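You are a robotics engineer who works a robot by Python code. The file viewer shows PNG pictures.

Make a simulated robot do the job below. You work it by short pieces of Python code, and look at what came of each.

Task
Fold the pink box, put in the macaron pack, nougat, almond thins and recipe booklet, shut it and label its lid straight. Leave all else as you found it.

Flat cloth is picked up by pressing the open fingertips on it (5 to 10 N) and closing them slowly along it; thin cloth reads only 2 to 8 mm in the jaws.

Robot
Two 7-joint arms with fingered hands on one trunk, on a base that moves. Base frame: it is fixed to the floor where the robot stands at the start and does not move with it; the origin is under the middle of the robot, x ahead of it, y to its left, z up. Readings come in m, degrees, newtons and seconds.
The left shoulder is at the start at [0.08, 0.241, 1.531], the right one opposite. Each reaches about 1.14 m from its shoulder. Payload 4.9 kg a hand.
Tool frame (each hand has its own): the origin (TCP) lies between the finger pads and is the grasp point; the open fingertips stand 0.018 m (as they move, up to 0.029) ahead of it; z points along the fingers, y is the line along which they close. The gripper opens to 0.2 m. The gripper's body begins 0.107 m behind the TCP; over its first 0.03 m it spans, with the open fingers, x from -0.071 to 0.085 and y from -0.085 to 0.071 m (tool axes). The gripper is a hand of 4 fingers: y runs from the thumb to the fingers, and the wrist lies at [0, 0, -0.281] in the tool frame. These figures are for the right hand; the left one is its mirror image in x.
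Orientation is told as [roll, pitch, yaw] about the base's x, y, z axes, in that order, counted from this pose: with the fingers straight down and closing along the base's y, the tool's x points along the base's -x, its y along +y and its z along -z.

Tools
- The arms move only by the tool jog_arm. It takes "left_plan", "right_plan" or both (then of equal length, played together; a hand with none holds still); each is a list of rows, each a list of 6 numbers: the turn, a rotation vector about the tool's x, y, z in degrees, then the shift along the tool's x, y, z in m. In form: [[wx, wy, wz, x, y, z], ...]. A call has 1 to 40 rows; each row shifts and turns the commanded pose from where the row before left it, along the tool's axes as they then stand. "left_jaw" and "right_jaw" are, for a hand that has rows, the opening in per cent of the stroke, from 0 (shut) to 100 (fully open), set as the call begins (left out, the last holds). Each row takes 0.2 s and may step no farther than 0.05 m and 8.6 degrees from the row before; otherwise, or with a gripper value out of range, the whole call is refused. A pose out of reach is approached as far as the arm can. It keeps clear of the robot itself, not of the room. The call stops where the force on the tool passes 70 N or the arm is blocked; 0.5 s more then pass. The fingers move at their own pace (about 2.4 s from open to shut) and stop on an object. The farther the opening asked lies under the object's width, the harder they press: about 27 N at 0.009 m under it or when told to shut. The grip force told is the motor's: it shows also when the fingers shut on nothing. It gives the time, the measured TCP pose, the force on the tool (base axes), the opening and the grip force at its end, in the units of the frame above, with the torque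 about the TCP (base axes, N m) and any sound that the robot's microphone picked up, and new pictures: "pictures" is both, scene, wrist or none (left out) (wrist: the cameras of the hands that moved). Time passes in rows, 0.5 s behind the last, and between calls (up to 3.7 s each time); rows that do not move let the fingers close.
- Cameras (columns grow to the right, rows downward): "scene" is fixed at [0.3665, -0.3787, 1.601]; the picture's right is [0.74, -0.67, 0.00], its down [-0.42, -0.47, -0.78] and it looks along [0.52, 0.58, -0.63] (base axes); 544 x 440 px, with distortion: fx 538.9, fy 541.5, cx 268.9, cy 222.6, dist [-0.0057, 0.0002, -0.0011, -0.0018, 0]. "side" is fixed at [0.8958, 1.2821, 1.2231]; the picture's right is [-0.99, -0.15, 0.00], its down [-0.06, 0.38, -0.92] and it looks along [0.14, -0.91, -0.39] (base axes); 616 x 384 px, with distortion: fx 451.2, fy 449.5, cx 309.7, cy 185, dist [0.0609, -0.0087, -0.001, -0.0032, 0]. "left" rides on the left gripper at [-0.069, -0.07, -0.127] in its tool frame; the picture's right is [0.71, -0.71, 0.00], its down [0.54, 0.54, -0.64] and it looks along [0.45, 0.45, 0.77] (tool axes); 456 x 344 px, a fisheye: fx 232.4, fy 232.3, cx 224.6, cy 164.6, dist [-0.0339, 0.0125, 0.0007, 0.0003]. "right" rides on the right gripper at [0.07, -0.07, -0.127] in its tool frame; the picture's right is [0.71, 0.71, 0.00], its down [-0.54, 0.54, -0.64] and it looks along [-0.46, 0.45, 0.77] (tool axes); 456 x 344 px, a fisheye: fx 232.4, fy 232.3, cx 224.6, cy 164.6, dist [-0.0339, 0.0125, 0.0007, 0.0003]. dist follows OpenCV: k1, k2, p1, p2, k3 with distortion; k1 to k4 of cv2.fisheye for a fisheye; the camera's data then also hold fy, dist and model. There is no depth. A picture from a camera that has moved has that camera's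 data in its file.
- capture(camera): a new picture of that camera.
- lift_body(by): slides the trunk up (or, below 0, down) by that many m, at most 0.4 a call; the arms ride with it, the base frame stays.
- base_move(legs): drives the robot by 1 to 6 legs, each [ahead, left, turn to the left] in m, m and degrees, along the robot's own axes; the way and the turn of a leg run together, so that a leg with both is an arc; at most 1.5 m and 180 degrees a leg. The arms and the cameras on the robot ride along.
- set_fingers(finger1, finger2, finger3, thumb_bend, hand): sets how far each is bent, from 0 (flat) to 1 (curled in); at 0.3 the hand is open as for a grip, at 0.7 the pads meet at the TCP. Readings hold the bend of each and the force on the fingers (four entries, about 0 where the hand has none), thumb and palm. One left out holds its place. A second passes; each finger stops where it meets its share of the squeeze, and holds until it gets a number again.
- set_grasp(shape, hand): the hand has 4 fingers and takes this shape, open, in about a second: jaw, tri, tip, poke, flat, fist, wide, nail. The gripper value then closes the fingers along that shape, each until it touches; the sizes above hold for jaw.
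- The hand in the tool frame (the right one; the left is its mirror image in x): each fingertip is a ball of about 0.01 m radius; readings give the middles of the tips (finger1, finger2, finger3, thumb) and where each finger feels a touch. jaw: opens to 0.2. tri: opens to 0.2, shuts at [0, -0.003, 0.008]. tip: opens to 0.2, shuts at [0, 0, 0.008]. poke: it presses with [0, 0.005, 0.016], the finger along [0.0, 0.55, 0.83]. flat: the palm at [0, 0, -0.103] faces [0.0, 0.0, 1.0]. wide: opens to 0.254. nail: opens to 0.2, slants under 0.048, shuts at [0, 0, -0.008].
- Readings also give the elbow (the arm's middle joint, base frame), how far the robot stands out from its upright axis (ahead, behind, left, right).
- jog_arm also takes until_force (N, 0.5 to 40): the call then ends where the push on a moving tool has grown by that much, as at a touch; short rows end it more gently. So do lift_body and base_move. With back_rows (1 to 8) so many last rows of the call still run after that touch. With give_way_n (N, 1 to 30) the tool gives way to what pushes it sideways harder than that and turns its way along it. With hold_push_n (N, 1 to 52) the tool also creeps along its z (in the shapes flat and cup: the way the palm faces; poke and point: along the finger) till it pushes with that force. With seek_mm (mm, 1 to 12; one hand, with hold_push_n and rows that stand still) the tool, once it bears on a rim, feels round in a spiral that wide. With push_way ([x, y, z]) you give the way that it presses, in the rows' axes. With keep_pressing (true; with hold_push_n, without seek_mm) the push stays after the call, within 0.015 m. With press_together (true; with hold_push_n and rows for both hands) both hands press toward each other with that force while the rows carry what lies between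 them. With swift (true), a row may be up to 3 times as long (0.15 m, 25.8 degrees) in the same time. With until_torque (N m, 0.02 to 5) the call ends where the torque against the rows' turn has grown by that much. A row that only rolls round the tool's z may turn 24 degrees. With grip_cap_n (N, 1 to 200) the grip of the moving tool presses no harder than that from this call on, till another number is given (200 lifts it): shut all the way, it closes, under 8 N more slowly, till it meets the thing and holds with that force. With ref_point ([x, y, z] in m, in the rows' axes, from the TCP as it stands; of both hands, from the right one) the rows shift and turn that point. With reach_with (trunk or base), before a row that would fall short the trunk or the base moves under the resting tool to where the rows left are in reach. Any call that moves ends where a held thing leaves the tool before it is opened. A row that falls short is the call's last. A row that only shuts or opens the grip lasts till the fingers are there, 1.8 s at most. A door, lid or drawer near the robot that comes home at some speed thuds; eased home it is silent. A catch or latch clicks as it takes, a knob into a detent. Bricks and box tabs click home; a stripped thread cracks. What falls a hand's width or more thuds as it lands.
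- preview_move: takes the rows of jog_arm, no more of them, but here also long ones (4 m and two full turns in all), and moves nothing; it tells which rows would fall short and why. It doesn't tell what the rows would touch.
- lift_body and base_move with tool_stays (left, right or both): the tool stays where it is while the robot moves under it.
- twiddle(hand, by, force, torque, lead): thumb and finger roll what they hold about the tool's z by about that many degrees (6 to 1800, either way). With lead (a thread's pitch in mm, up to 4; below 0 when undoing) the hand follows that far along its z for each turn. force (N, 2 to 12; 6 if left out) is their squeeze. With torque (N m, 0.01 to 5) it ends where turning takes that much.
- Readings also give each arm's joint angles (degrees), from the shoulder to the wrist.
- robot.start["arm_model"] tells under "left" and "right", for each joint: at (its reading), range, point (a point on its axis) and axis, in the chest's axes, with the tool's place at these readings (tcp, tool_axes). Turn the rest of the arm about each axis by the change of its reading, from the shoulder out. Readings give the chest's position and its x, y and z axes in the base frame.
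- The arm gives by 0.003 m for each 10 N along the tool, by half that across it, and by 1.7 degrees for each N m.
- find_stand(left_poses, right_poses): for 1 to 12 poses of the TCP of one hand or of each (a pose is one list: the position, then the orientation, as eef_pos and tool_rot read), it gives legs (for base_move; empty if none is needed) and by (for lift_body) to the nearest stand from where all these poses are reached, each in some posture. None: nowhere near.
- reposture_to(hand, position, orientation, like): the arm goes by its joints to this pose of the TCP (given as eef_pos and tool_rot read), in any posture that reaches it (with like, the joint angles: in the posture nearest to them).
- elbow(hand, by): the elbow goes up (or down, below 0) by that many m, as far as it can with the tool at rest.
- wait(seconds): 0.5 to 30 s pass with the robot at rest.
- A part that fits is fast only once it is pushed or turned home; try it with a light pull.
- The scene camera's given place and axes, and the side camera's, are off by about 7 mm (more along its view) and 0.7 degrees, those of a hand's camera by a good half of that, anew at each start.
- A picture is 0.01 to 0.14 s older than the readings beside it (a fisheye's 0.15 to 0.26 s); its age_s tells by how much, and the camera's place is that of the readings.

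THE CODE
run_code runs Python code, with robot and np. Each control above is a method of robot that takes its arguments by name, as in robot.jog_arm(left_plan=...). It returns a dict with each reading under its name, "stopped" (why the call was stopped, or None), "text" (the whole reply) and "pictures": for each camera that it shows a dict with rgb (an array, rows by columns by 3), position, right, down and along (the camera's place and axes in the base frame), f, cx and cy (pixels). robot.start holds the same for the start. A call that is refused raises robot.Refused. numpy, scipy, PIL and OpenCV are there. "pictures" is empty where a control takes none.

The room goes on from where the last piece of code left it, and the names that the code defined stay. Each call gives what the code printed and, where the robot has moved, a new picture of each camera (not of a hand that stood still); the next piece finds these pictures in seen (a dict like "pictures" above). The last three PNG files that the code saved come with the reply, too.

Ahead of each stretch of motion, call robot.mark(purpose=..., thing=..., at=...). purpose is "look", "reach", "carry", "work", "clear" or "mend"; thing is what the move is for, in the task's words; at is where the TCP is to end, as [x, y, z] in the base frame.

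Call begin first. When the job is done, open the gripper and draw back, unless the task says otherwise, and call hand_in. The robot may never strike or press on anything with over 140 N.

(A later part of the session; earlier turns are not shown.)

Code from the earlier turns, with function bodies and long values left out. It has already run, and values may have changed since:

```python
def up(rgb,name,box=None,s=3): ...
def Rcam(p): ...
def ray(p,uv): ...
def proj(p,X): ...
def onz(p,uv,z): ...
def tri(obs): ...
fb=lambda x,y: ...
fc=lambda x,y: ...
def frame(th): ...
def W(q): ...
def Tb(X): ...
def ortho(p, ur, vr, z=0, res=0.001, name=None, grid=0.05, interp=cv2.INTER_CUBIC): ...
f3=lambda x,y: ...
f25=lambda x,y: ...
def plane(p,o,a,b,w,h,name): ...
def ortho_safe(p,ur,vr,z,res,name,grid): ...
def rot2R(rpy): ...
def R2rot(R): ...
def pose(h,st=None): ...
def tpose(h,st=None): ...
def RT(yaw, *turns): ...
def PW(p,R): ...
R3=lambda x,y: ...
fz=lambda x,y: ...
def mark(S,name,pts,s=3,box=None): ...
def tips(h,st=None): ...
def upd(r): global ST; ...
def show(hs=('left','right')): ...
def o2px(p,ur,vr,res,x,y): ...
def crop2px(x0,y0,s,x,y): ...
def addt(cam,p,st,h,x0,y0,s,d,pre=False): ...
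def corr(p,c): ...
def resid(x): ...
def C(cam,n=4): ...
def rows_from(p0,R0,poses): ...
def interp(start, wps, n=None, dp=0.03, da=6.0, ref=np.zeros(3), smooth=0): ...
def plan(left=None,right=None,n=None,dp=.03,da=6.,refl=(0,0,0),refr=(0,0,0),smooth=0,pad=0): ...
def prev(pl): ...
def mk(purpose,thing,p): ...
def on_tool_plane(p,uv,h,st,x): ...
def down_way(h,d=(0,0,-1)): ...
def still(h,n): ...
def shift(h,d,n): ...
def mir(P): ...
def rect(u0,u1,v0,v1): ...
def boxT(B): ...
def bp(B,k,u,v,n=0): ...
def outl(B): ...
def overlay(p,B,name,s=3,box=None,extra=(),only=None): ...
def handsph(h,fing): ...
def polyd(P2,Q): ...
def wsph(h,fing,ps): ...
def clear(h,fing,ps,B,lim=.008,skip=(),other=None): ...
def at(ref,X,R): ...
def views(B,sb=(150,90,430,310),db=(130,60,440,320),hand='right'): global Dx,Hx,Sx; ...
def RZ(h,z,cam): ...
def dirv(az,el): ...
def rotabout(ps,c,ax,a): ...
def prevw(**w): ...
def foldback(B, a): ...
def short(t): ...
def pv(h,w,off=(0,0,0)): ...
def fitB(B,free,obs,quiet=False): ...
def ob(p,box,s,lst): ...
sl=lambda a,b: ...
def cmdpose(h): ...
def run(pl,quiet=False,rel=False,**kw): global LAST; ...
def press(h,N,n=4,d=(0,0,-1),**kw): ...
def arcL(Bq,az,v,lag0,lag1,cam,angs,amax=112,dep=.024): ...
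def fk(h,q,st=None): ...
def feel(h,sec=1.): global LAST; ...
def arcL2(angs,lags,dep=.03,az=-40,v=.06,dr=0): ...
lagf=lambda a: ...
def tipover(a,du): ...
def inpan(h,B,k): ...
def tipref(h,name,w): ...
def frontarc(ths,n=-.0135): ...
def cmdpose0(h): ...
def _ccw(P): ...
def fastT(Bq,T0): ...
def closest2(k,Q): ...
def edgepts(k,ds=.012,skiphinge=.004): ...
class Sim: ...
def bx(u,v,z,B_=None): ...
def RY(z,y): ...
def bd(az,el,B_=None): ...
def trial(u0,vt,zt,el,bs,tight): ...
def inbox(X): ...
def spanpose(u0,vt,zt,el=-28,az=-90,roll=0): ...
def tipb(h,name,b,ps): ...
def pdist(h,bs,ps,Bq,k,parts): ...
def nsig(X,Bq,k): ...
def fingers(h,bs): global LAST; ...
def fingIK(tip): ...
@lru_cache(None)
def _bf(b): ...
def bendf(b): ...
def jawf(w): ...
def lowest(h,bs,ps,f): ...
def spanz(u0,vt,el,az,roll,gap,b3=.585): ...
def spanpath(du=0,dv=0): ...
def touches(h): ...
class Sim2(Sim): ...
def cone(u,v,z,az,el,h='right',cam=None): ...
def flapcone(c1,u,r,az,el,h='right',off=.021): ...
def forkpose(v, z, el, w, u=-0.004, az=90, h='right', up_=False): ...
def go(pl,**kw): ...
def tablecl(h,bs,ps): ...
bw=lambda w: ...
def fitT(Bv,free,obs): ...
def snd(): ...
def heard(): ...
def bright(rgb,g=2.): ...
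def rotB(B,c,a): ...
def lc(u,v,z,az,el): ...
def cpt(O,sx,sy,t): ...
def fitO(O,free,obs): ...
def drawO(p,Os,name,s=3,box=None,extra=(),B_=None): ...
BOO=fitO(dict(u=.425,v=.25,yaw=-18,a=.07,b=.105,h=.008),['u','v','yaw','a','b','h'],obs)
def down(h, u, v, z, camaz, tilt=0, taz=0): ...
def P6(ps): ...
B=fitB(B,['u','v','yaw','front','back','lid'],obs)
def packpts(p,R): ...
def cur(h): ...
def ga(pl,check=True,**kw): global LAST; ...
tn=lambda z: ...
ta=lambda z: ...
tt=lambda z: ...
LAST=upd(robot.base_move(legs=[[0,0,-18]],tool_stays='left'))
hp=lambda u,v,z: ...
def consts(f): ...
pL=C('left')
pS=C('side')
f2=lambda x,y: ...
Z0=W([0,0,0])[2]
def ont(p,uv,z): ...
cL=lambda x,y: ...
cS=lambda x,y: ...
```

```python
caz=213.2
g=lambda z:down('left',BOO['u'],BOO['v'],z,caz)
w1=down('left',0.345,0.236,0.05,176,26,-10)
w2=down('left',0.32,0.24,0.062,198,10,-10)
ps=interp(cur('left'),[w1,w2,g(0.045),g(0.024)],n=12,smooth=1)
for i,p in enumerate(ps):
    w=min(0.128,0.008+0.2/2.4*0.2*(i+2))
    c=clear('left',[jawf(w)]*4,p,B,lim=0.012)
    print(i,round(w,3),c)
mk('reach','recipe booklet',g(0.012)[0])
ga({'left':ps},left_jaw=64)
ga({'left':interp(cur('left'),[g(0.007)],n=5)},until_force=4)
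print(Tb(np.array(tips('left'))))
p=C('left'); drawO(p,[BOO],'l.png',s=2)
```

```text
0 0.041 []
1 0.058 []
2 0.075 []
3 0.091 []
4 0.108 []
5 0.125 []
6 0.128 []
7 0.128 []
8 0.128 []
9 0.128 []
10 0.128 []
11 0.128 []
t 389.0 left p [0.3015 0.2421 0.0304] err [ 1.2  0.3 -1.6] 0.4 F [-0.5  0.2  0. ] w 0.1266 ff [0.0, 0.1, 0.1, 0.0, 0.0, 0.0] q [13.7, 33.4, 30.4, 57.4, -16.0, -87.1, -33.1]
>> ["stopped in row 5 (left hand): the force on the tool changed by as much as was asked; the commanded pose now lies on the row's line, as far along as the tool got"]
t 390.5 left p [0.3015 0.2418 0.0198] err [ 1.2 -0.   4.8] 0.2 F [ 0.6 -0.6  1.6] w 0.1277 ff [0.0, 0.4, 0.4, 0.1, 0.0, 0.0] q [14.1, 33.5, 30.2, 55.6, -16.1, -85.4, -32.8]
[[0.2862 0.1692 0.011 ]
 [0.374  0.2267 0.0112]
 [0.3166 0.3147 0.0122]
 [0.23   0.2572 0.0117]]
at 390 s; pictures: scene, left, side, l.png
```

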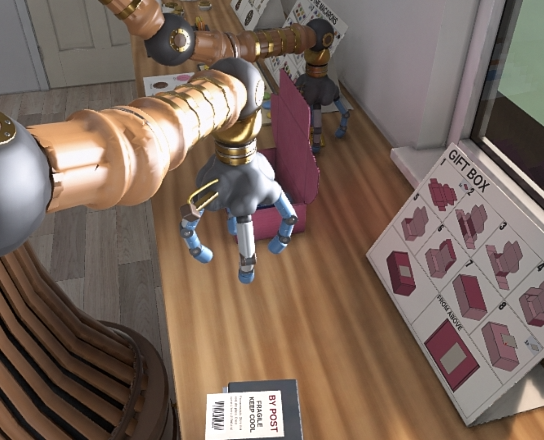

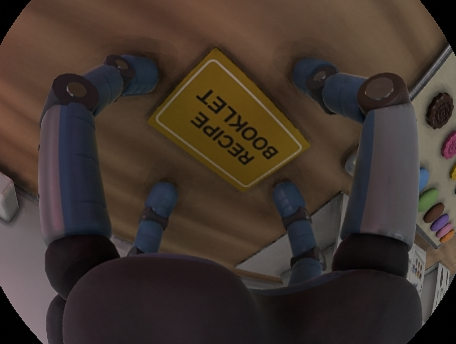

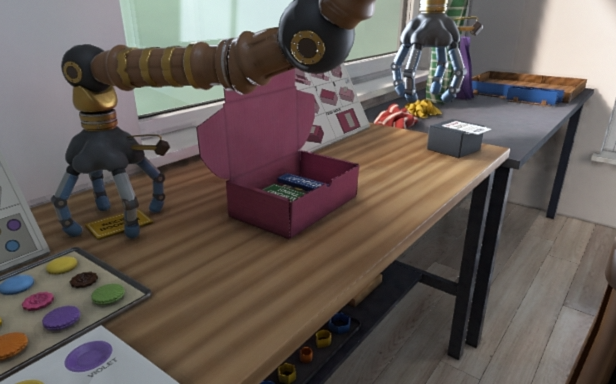

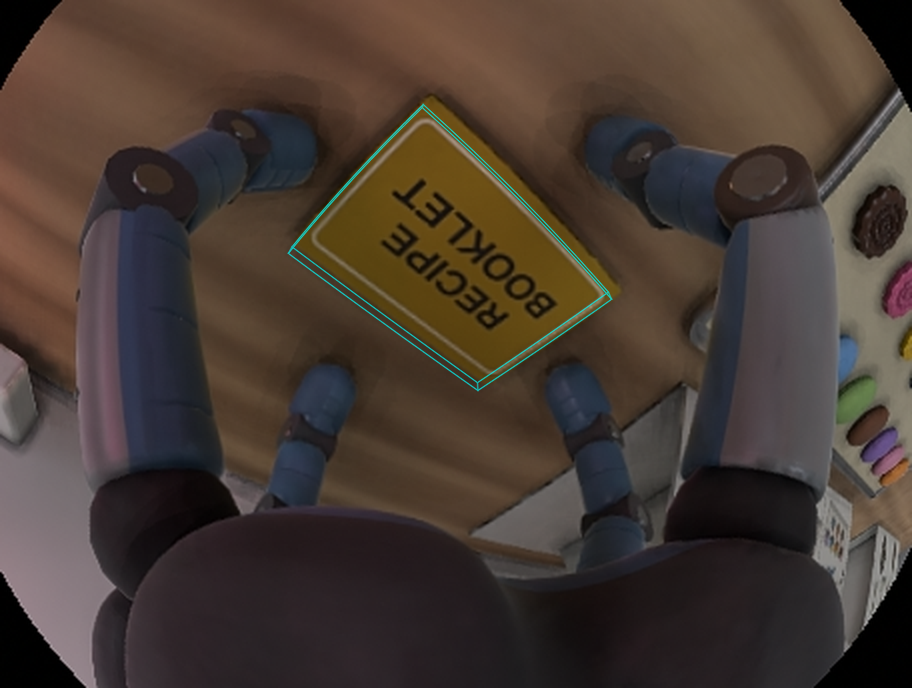

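```python
p0,R0=cur('left')
t=(p0+np.array([-0.0035,0.0005,0]),R0)
mk('reach','recipe booklet',t[0])
ga({'left':[t,t,t]},hold_push_n=7,push_way=[0,0,1])
print(Tb(np.array(tips('left'))))
run({'left':still('left',10)},rel=True,left_jaw=0,grip_cap_n=7,hold_push_n=7,push_way=[0,0,1])
print(Tb(np.array(tips('left'))), LAST['left_finger_force'])
p=C('left'); up(p['rgb'],'l.png',s=2)
```

```text
t 391.6 left p [0.2992 0.2419 0.0192] err [ 1.1 -0.3 -0.6] 0.4 F [ 1.5 -0.   5.7] w 0.1279 ff [1.8, 1.0, 2.9, 0.0, 0.0, 0.0] q [13.9, 33.0, 30.3, 56.4, -15.7, -85.5, -33.0]
[[0.2844 0.1696 0.0115]
 [0.3716 0.2266 0.011 ]
 [0.3162 0.3143 0.0109]
 [0.2277 0.2576 0.0107]]
Traceback (most recent call last):
  File "code172", line 7, in <module>
    run({'left':still('left',10)},rel=True,left_jaw=0,grip_cap_n=7,hold_push_n=7,push_way=[0,0,1])
    ~~~^^^^^^^^^^^^^^^^^^^^^^^^^^^^^^^^^^^^^^^^^^^^^^^^^^^^^^^^^^^^^^^^^^^^^^^^^^^^^^^^^^^^^^^^^^^
  File "code33", line 20, in run
    rows={h+'_plan':rows_from(*(tpose(h) if rel else cmdpose(h)),ps) for h,ps in pl.items()}
                    ~~~~~~~~~^^^^^^^^^^^^^^^^^^^^^^^^^^^^^^^^^^^^^^^
  File "code12", line 5, in rows_from
    for q,Q in poses:
        ^^^
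ValueError: too many values to unpack (expected 2)
at 392 s; pictures: scene, side
```

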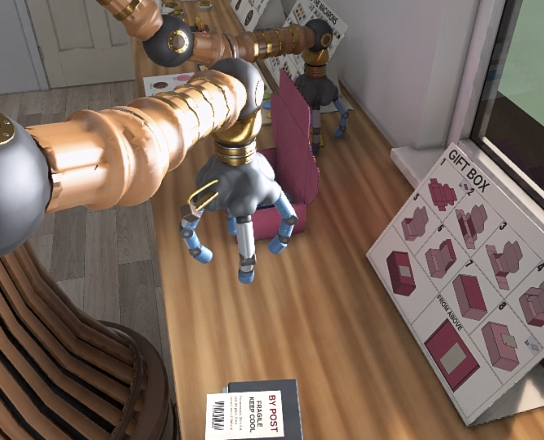

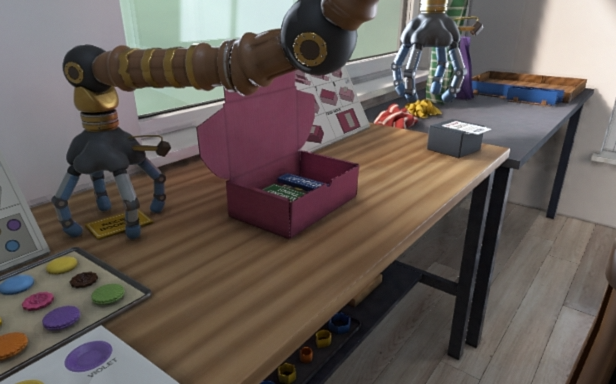

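```python
run(still('left',10),rel=True,left_jaw=0,grip_cap_n=7,hold_push_n=7,push_way=[0,0,1])
print(Tb(np.array(tips('left'))), LAST['left_finger_force'])
p=C('left'); up(p['rgb'],'l.png',s=2)
```

```text
t 394.7 left p [0.2989 0.2417 0.0191] err [-0.2 -0.2 -0.1] 0.1 F [0.4 0.  6.2] w 0.085 ff [2.0, 1.7, 2.5, 0.0, 0.0, 0.0] q [13.9, 33.0, 30.3, 56.3, -15.7, -85.5, -33.0]
[[0.2872 0.1856 0.0111]
 [0.343  0.2325 0.0114]
 [0.3115 0.3004 0.0114]
 [0.2518 0.2521 0.0111]] 0.1
at 395 s; pictures: scene, left, side, l.png
```

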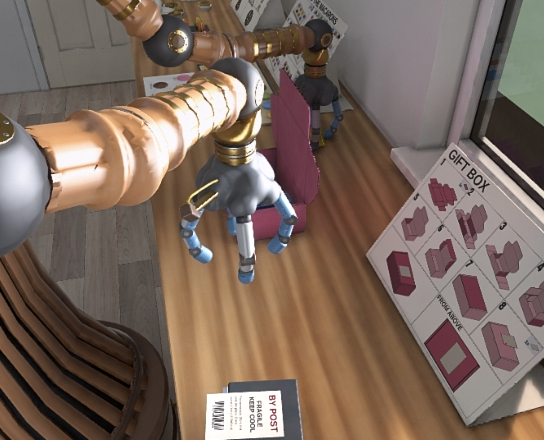

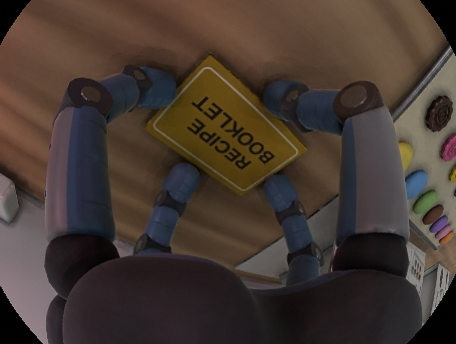

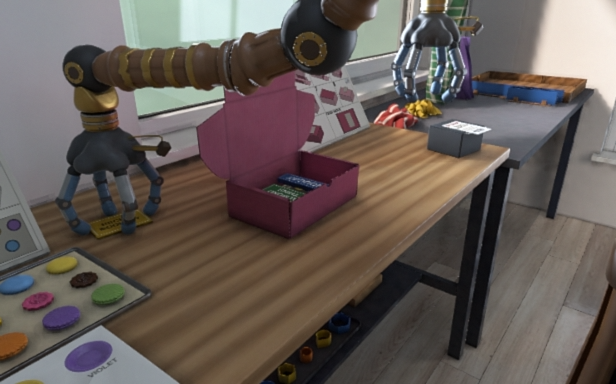

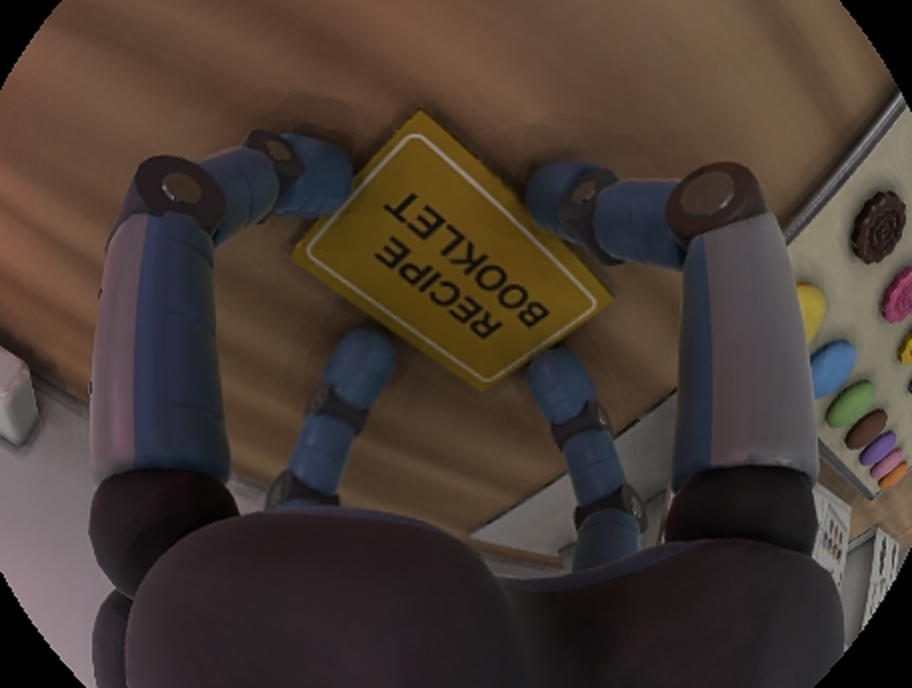

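```python
run(still('left',5),rel=True,hold_push_n=7,push_way=[0,0,1])
print(Tb(np.array(tips('left'))), LAST['left_finger_force'], LAST['left_bend'])
p=C('left'); up(p['rgb'],'l.png',box=(120,30,340,230),s=4)
```

```text
t 396.5 left p [0.2992 0.242  0.0199] err [0.3 0.3 0.8] 0.1 F [ 1.7 -0.8  8.5] w 0.0753 ff [8.4, 3.7, 8.5, 0.0, 1.3, 0.0] q [14.0, 33.2, 30.2, 56.1, -15.8, -85.6, -32.9]
[[0.288  0.1901 0.0128]
 [0.3328 0.2344 0.0123]
 [0.3103 0.2958 0.0121]
 [0.2595 0.2506 0.014 ]] 6.9 [0.53, 0.61, 0.52, 0.56]
at 397 s; pictures: scene, left, side, l.png
```

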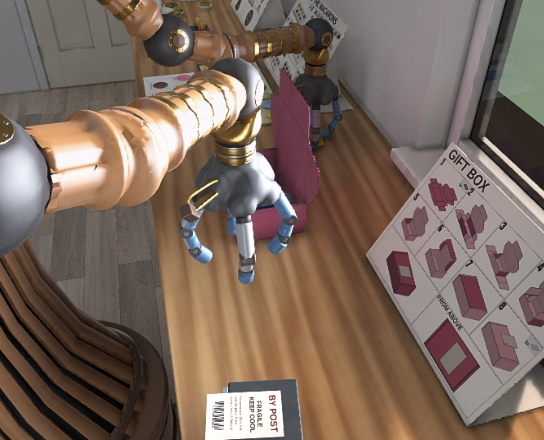

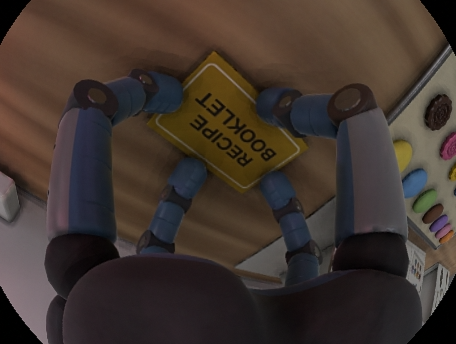

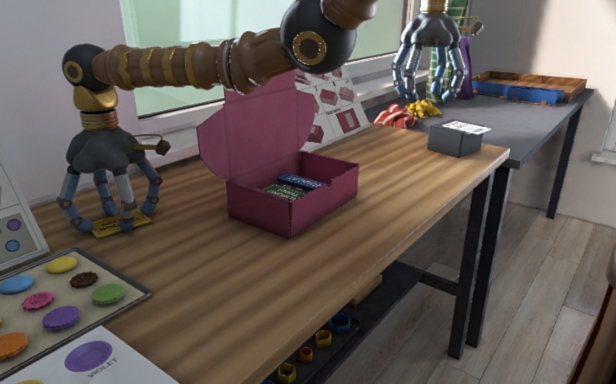

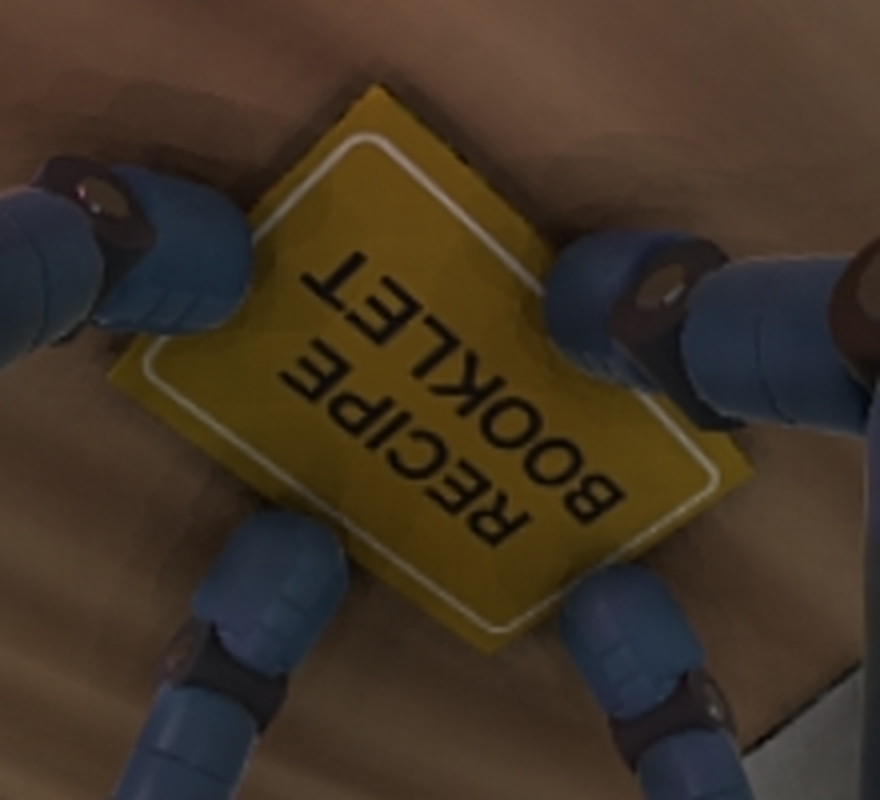

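```python
CMD={'left':None,'right':None}
p0,R0=tpose('left')
mk('carry','recipe booklet',p0+np.array([0,0,0.025]))
ga({'left':[(p0+np.array([0,0,z]),R0) for z in [0.001,0.003,0.006,0.010,0.016,0.024]]})
print(Tb(np.array(tips('left'))), LAST['left_finger_force'], LAST['left_bend'])
p=C('left'); up(p['rgb'],'l.png',box=(120,30,340,230),s=4)
p=C('side'); up(p['rgb'],'s.png',box=(50,150,190,260),s=7)
```

```text
t 398.7 left p [0.2962 0.2423 0.0397] err [-3.   0.3 -4.2] 0.4 F [ 0.2 -1.   0. ] w 0.0748 ff [4.4, 2.9, 4.4, 0.0, 1.1, 0.0] q [13.3, 32.5, 30.1, 60.2, -15.4, -89.1, -33.3]
[[0.2851 0.1903 0.0328]
 [0.3294 0.2355 0.0339]
 [0.3062 0.2957 0.0315]
 [0.2564 0.2508 0.034 ]] 7.0 [0.53, 0.61, 0.52, 0.56]
at 399 s; pictures: scene, left, side, l.png, s.png
```

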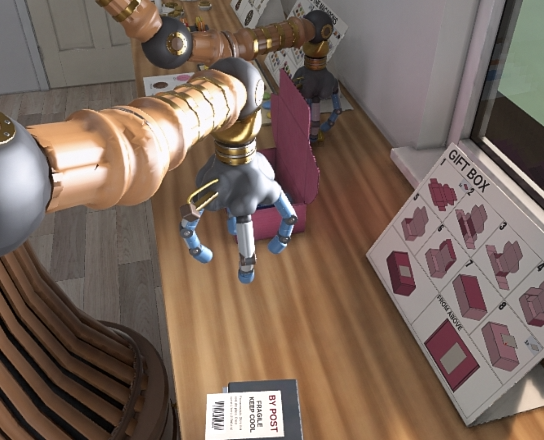

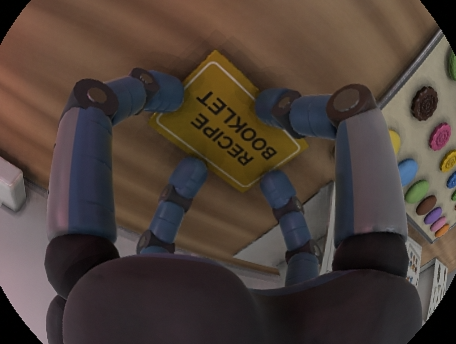

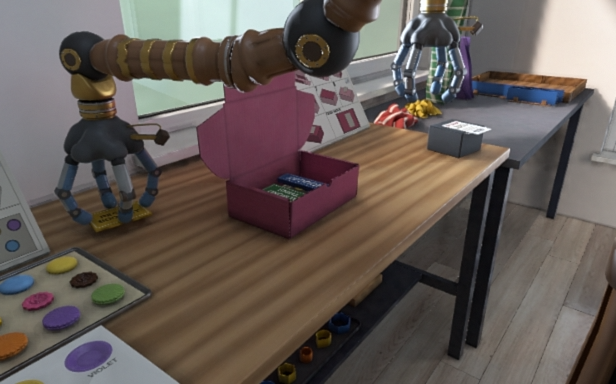

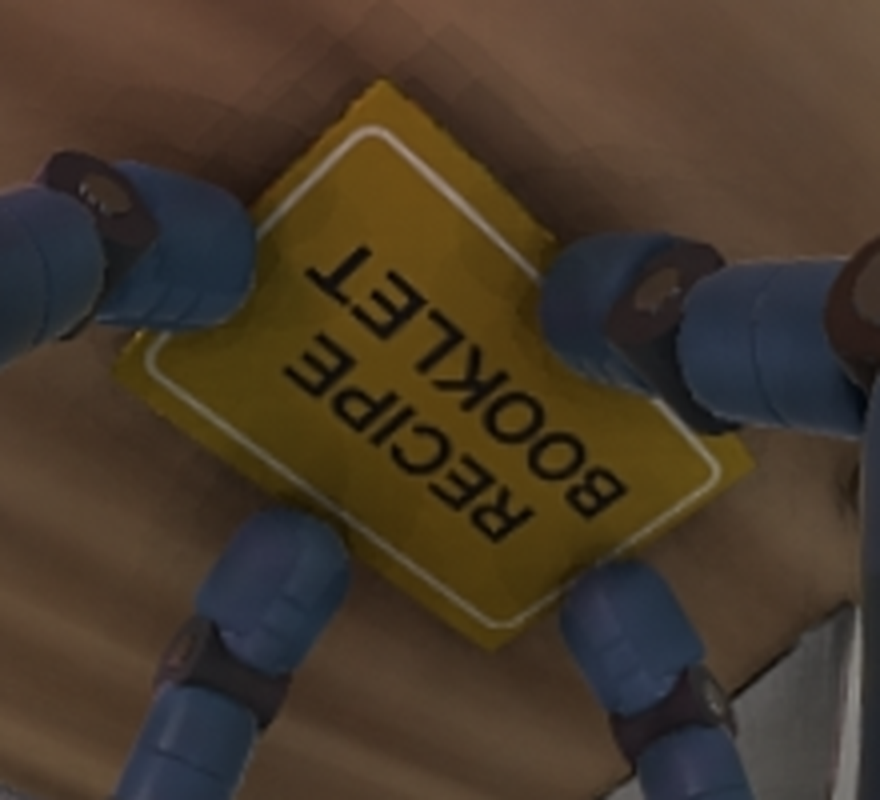

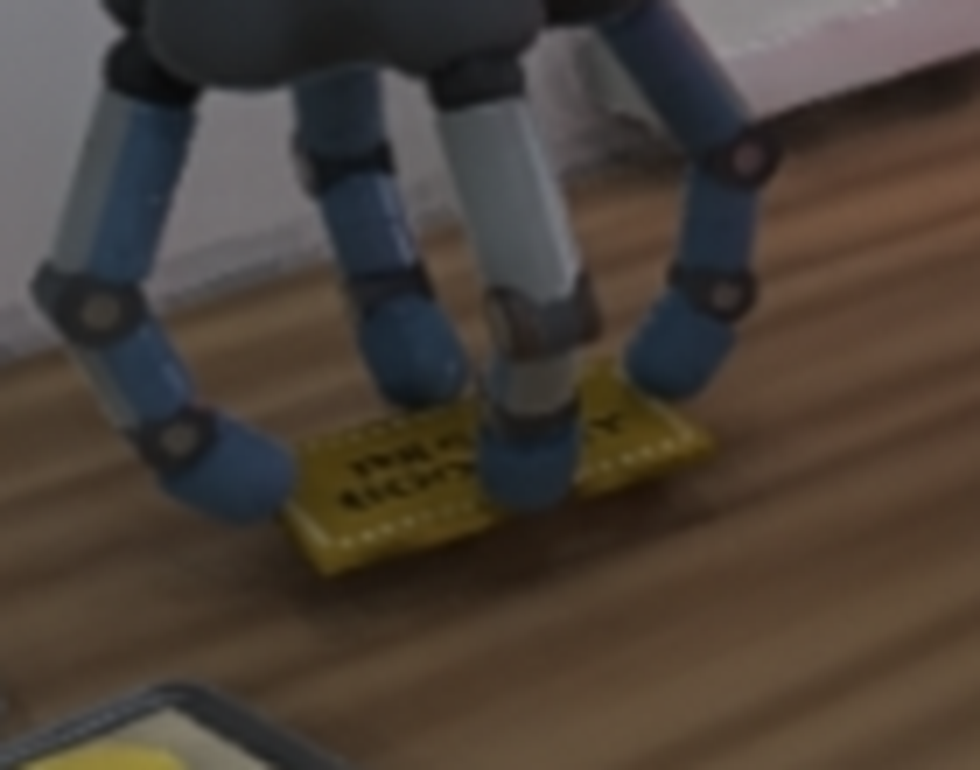

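```python
fing=[jawf(0.092),jawf(0.06),jawf(0.092),jawf(0.06)]
wps=[down('left',0.235,0.258,0.05,196),down('left',0.12,0.258,0.08,182),down('left',0.06,0.19,0.108,181,3,0),down('left',0.058,0.05,0.11,181,4,0),down('left',0.069,-0.039,0.102,181,4,0),down('left',0.071,-0.039,0.085,181,4,0)]
ps=interp(cur('left'),wps,n=22,smooth=2)
for i,p in enumerate(ps): print(i,np.round(p[0],3),clear('left',fing,p,B,lim=0.02))
print(prev({'left':ps}))
print(pv('left',wps+[down('left',0.071,-0.039,0.055,181,4,0)]))
```

```text
0 [0.28  0.247 0.048] []
1 [0.261 0.251 0.052] ['f32-tray 18']
2 [0.241 0.255 0.057] []
3 [0.22  0.257 0.062] []
4 [0.197 0.258 0.068] []
5 [0.173 0.258 0.074] []
6 [0.149 0.257 0.081] []
7 [0.127 0.252 0.087] []
8 [0.108 0.242 0.094] []
9 [0.092 0.226 0.101] ['f20-wL(in) 16', 'f21-wL(in) 16']
10 [0.077 0.208 0.108] ['f20-wL(in) 13', 'f21-wL(in) 13']
11 [0.066 0.188 0.113] []
12 [0.06  0.166 0.116] []
13 [0.059 0.141 0.117] ['f12-oL(out) 19', 'f12-tL(out) 19']
14 [0.058 0.116 0.117] ['f12-eFL(in) 19', 'f12-oL(in) 18', 'f22-oL(out) 20', 'f12-tL(out) 16', 'f22-tL(out) 20', 'f12-iL(out) 16']
15 [0.058 0.092 0.117] []
16 [0.058 0.067 0.117] ['th2-oL(out) 18', 'th2-tL(out) 18']
17 [0.059 0.042 0.117] ['th2-tL(out) 17', 'th2-iL(out) 17']
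18 [0.062 0.018 0.115] []
19 [ 0.064 -0.006  0.112] []
20 [ 0.067 -0.025  0.105] []
21 [ 0.07  -0.039  0.093] ['f30-lid(in) 18', 'f31-lid(in) 18']
every row is in reach
left fingertips at the last pose, as now bent (base frame): [[0.998, 0.389, 0.883], [1.059, 0.372, 0.889], [1.1, 0.421, 0.888], [1.036, 0.443, 0.885]]
(6, 'every row is in reach')
at 399 s; pictures: scene, side
```

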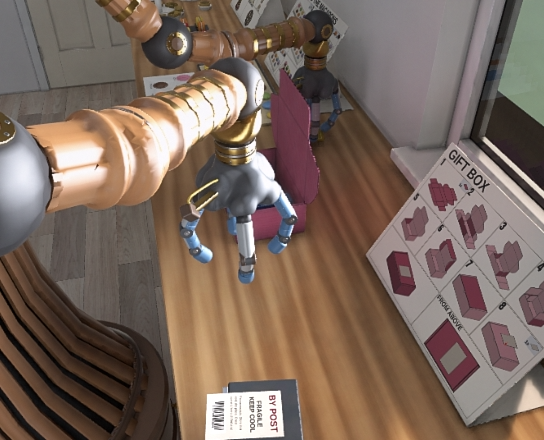

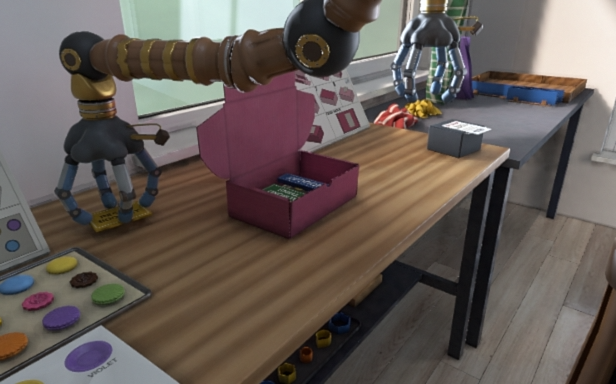

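```python
wps=[down('left',0.235,0.258,0.054,196),down('left',0.11,0.262,0.085,182),down('left',0.052,0.195,0.113,181,3,0),down('left',0.055,0.05,0.114,181,4,0),down('left',0.068,-0.039,0.104,181,4,0),down('left',0.071,-0.039,0.082,181,4,0)]
ps=interp(cur('left'),wps,n=24,smooth=2)
mk('carry','recipe booklet',down('left',0.071,-0.039,0.06,181,4,0)[0])
ga({'left':ps})
print(Tb(np.array(tips('left'))), LAST['left_finger_force'])
p=C('left'); overlay(p,B,'l.png',s=2)
p=C('side'); up(p['rgb'],'s.png',box=(190,90,380,250),s=5)
```

```text
>> ['stopped in row 2 (left hand): the held thing left the tool; the commanded pose is now the measured one']
t 399.4 left p [0.2916 0.2439 0.0416] err [221.1 282.9 -48.4] 30.8 F [ 0.2 -0.6 -0.1] w 0.074 ff [4.0, 2.5, 4.0, 0.1, 0.1, 0.1] q [13.3, 31.8, 29.7, 61.5, -15.0, -90.0, -34.8]
[[0.2769 0.1938 0.0343]
 [0.3234 0.2362 0.0351]
 [0.3029 0.2971 0.0335]
 [0.2527 0.2542 0.0368]] 6.9
at 401 s; pictures: scene, left, side, l.png, s.png
```

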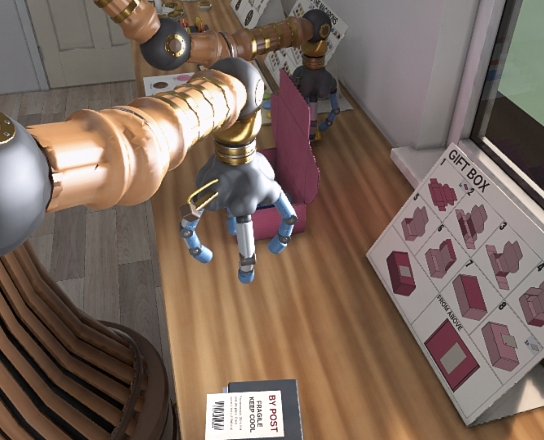

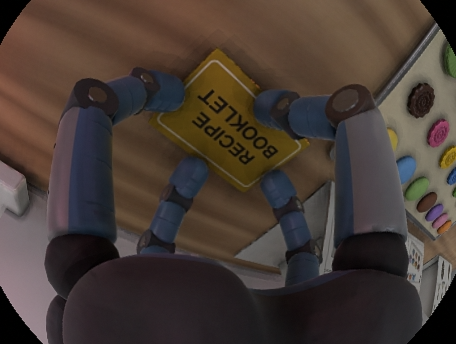

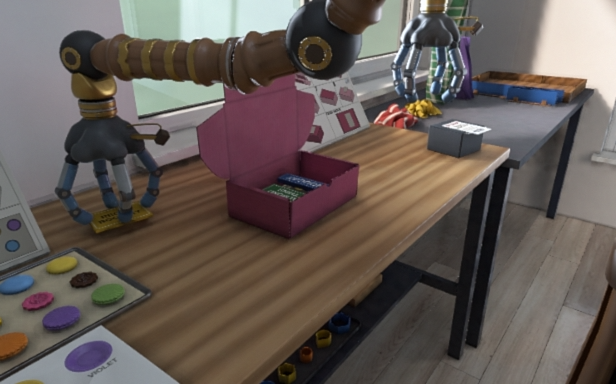

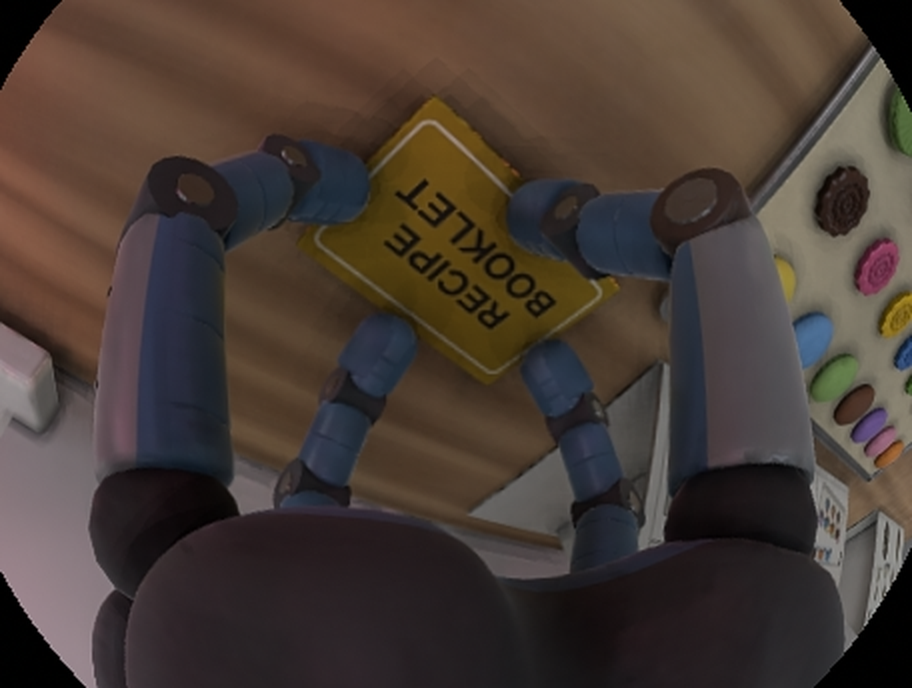

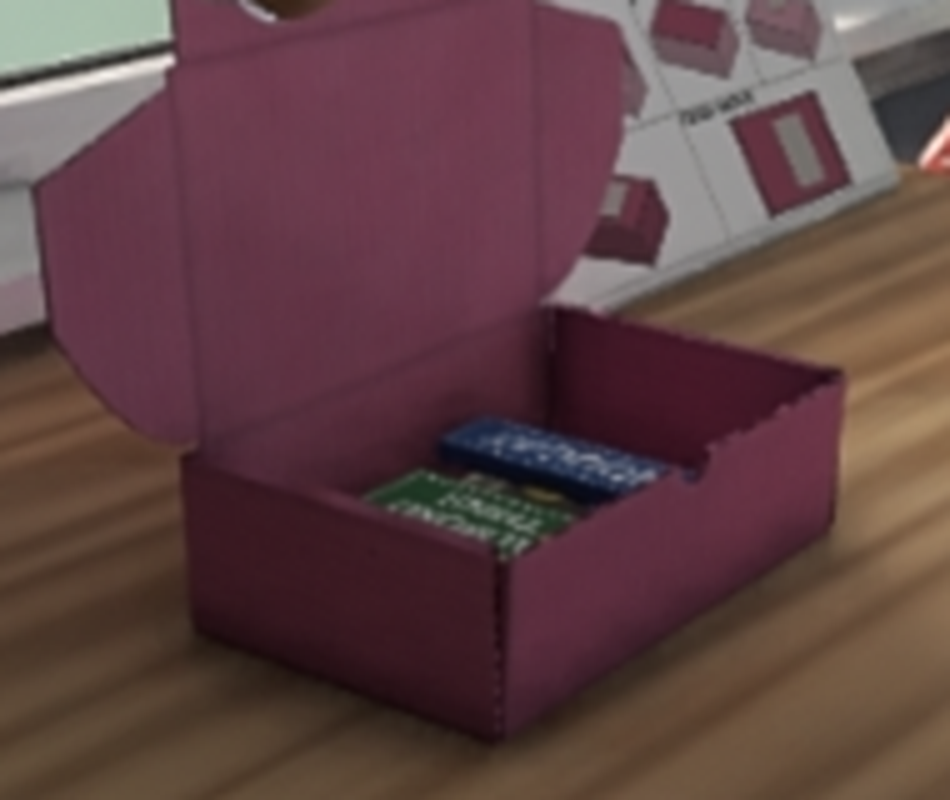

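```python
CMD={'left':None,'right':None}
ps=interp(cur('left'),wps,n=20,smooth=2)
mk('carry','recipe booklet',down('left',0.071,-0.039,0.06,181,4,0)[0])
ga({'left':ps})
print(Tb(np.array(tips('left'))), LAST['left_finger_force'])
p=C('left'); overlay(p,B,'l.png',s=2)
p=C('side'); up(p['rgb'],'s.png',box=(190,90,380,250),s=5)
```

```text
t 405.2 left p [ 0.0729 -0.0388  0.0911] err [2.5 0.2 1.1] 0.5 F [-0.2  0.4  0.3] w 0.0742 ff [3.9, 2.3, 3.8, 0.1, 0.1, 0.0] q [-6.9, -0.9, 5.5, 109.5, -1.5, -104.4, -24.8]
[[ 0.0358 -0.0747  0.0807]
 [ 0.0964 -0.0611  0.087 ]
 [ 0.11    0.0015  0.0861]
 [ 0.045  -0.0104  0.0841]] 6.8
at 406 s; pictures: scene, left, side, l.png, s.png
```

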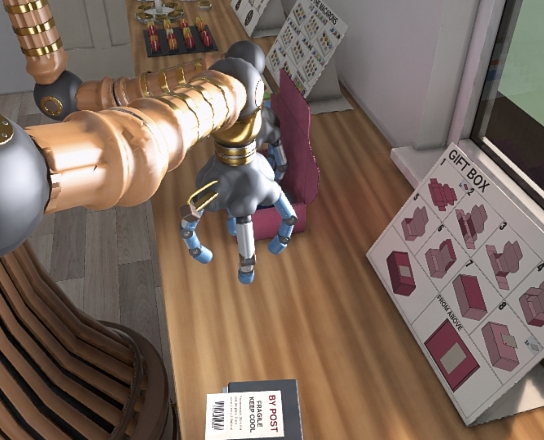

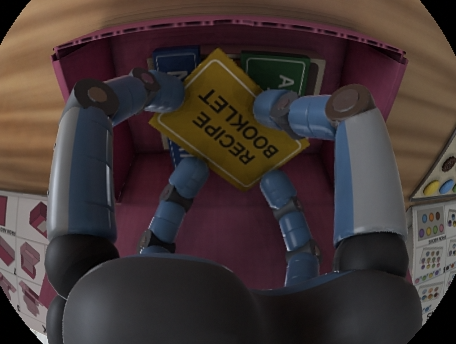

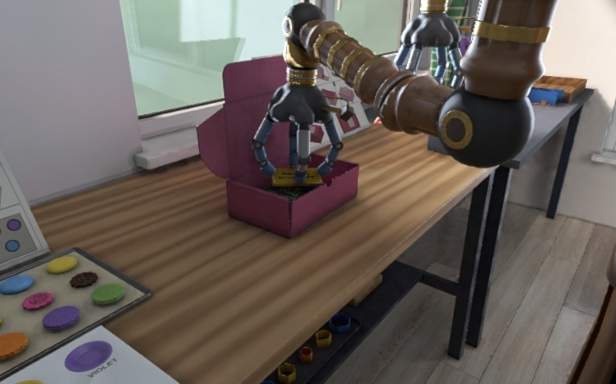

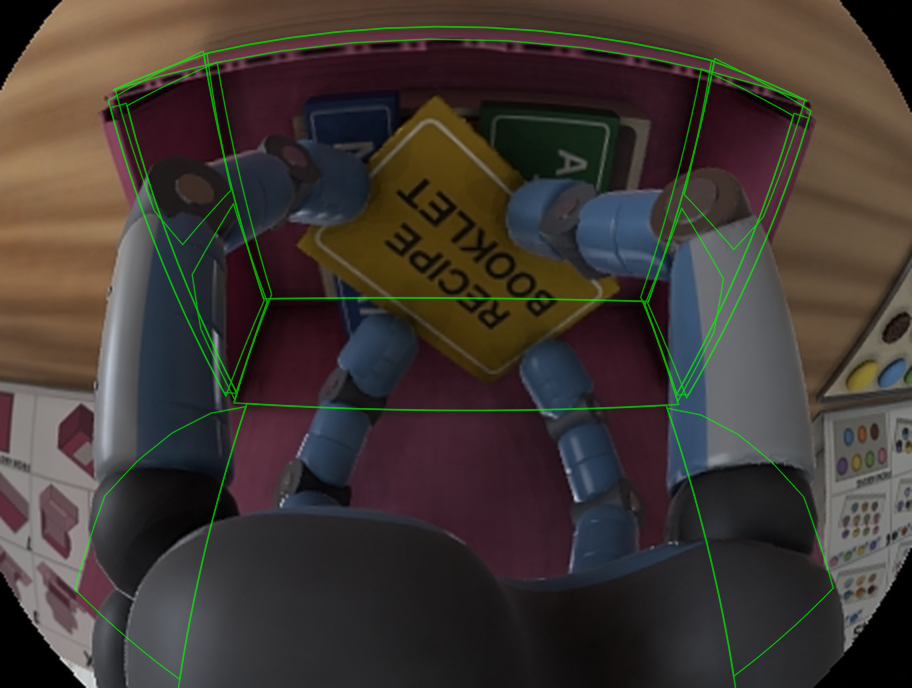

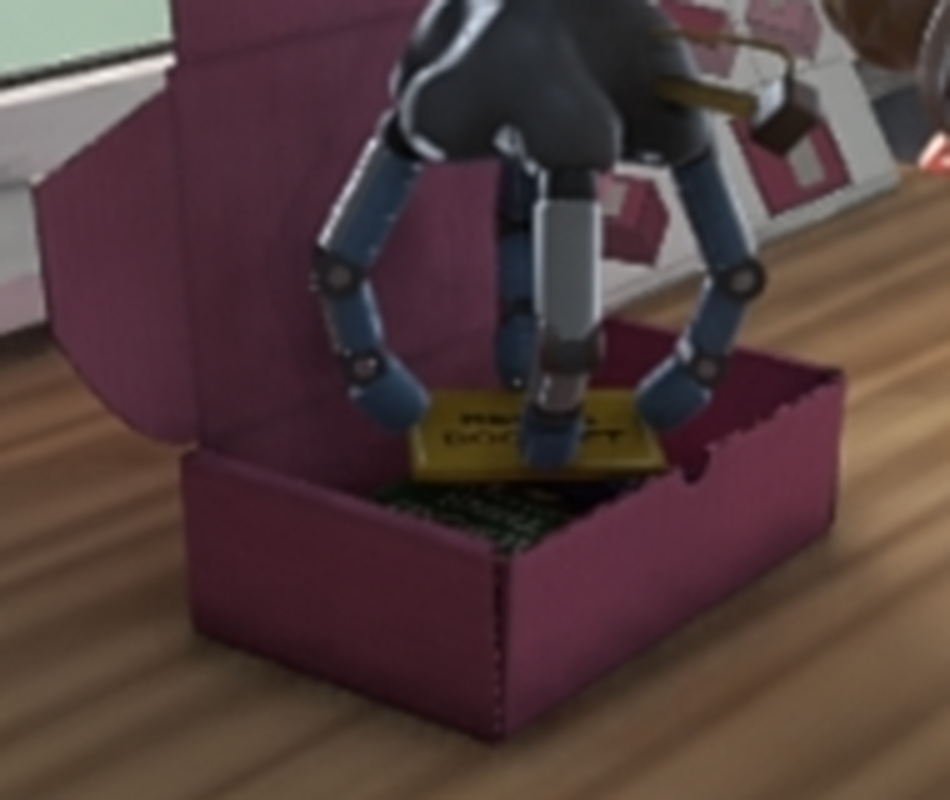

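```python
t=down('left',0.0705,-0.039,0.050,181,3,0)
print(clear('left',[jawf(0.105)]*4,down('left',0.0705,-0.039,0.058,181,3,0),B,lim=0.012))
ga({'left':interp(cur('left'),[t],n=7)},until_force=1.2)
print(Tb(np.array(tips('left'))))
p=C('left'); up(p['rgb'],'l.png',s=2)
p=C('side'); up(p['rgb'],'s.png',box=(190,90,380,250),s=5)
```

```text
[]
>> ["stopped in row 6 (left hand): the force on the tool changed by as much as was asked; the commanded pose now lies on the row's line, as far along as the tool got"]
t 410.2 left p [ 0.0718 -0.0391  0.0687] err [ 1.8 -0.1 10.7] 0.9 F [-0.4  0.6  0. ] w 0.0739 ff [4.8, 0.1, 4.2, 0.1, 0.0, 0.0] q [-6.9, -1.2, 5.4, 106.7, -1.4, -101.9, -24.7]
[[ 0.0359 -0.0753  0.0587]
 [ 0.0922 -0.0581  0.0663]
 [ 0.11    0.0008  0.0633]
 [ 0.0439 -0.0117  0.0609]]
at 411 s; pictures: scene, left, side, l.png, s.png
```

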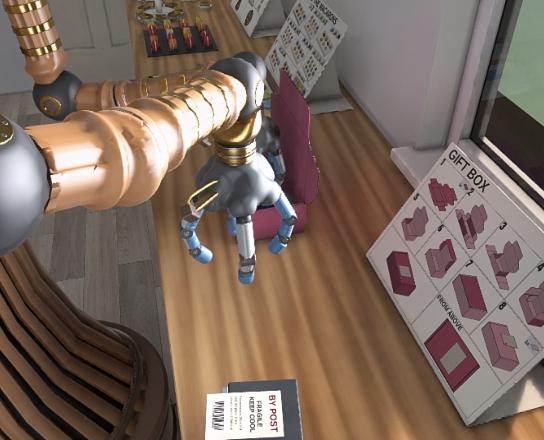

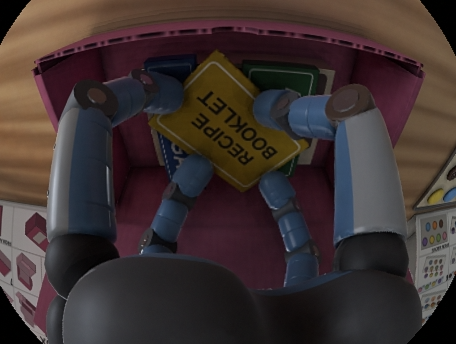

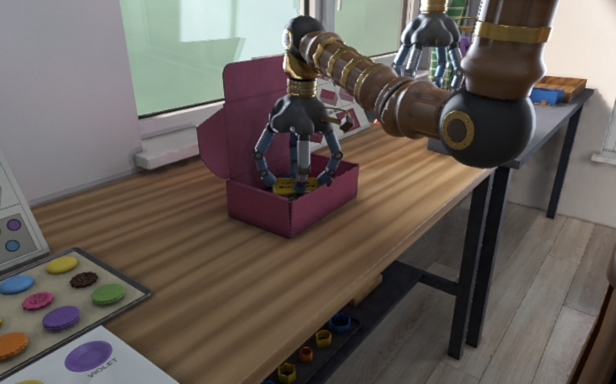

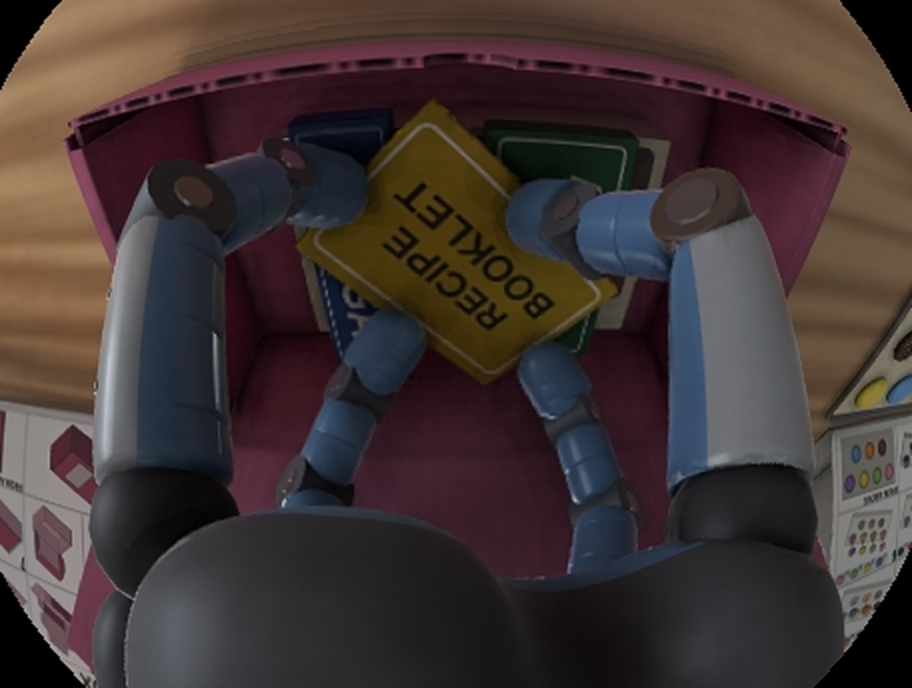

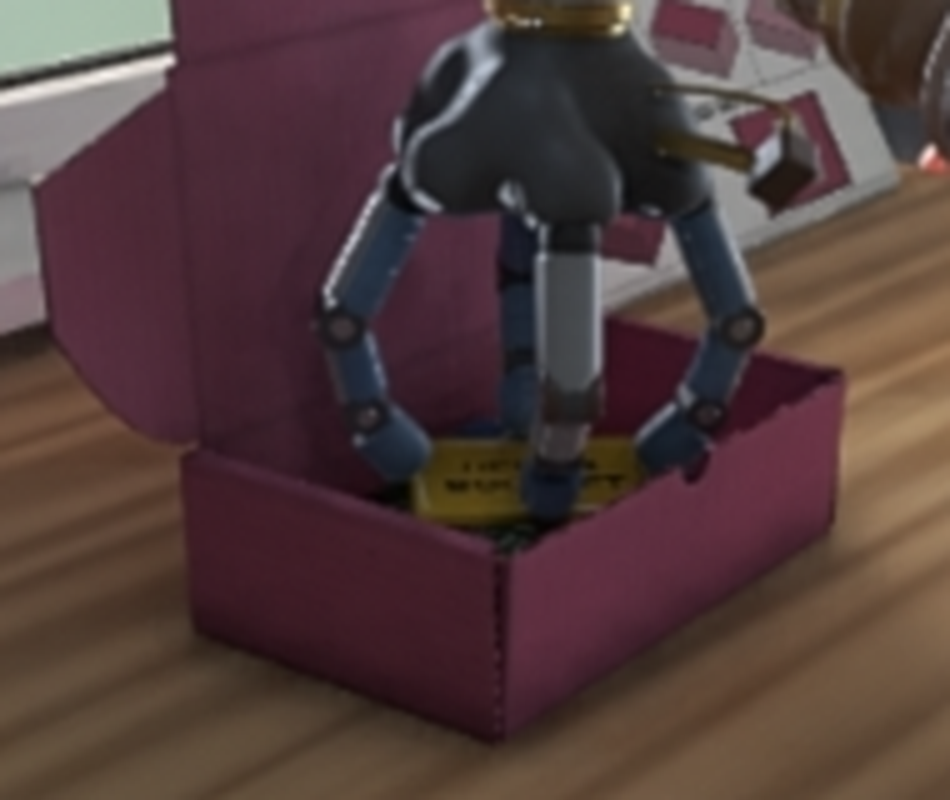

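```python
p0,R0=cur('left')
t=down('left',0.045,-0.02,0.125,181,5,0)
mk('clear','recipe booklet',t[0])
ps=[(p0,R0)]*4+interp((p0,R0),[(p0+np.array([-0.003,0,0.035]),R0),t],n=4)
ga({'left':ps},left_jaw=53,grip_cap_n=200)
p=C('left'); up(p['rgb'],'l.png',s=2)
p=C('side'); up(p['rgb'],'s.png',box=(190,50,380,250),s=5)
```

```text
t 414.2 left p [ 0.0438 -0.0215  0.134 ] err [-0.5 -1.5  1. ] 0.5 F [-0.4 -1.3 -0.4] w 0.1053 ff [0.0, 0.0, 0.0, 0.0, 0.0, 0.0] q [-6.3, -3.7, 5.7, 118.5, -1.2, -110.4, -25.8]
at 414 s; pictures: scene, left, side, l.png, s.png
```

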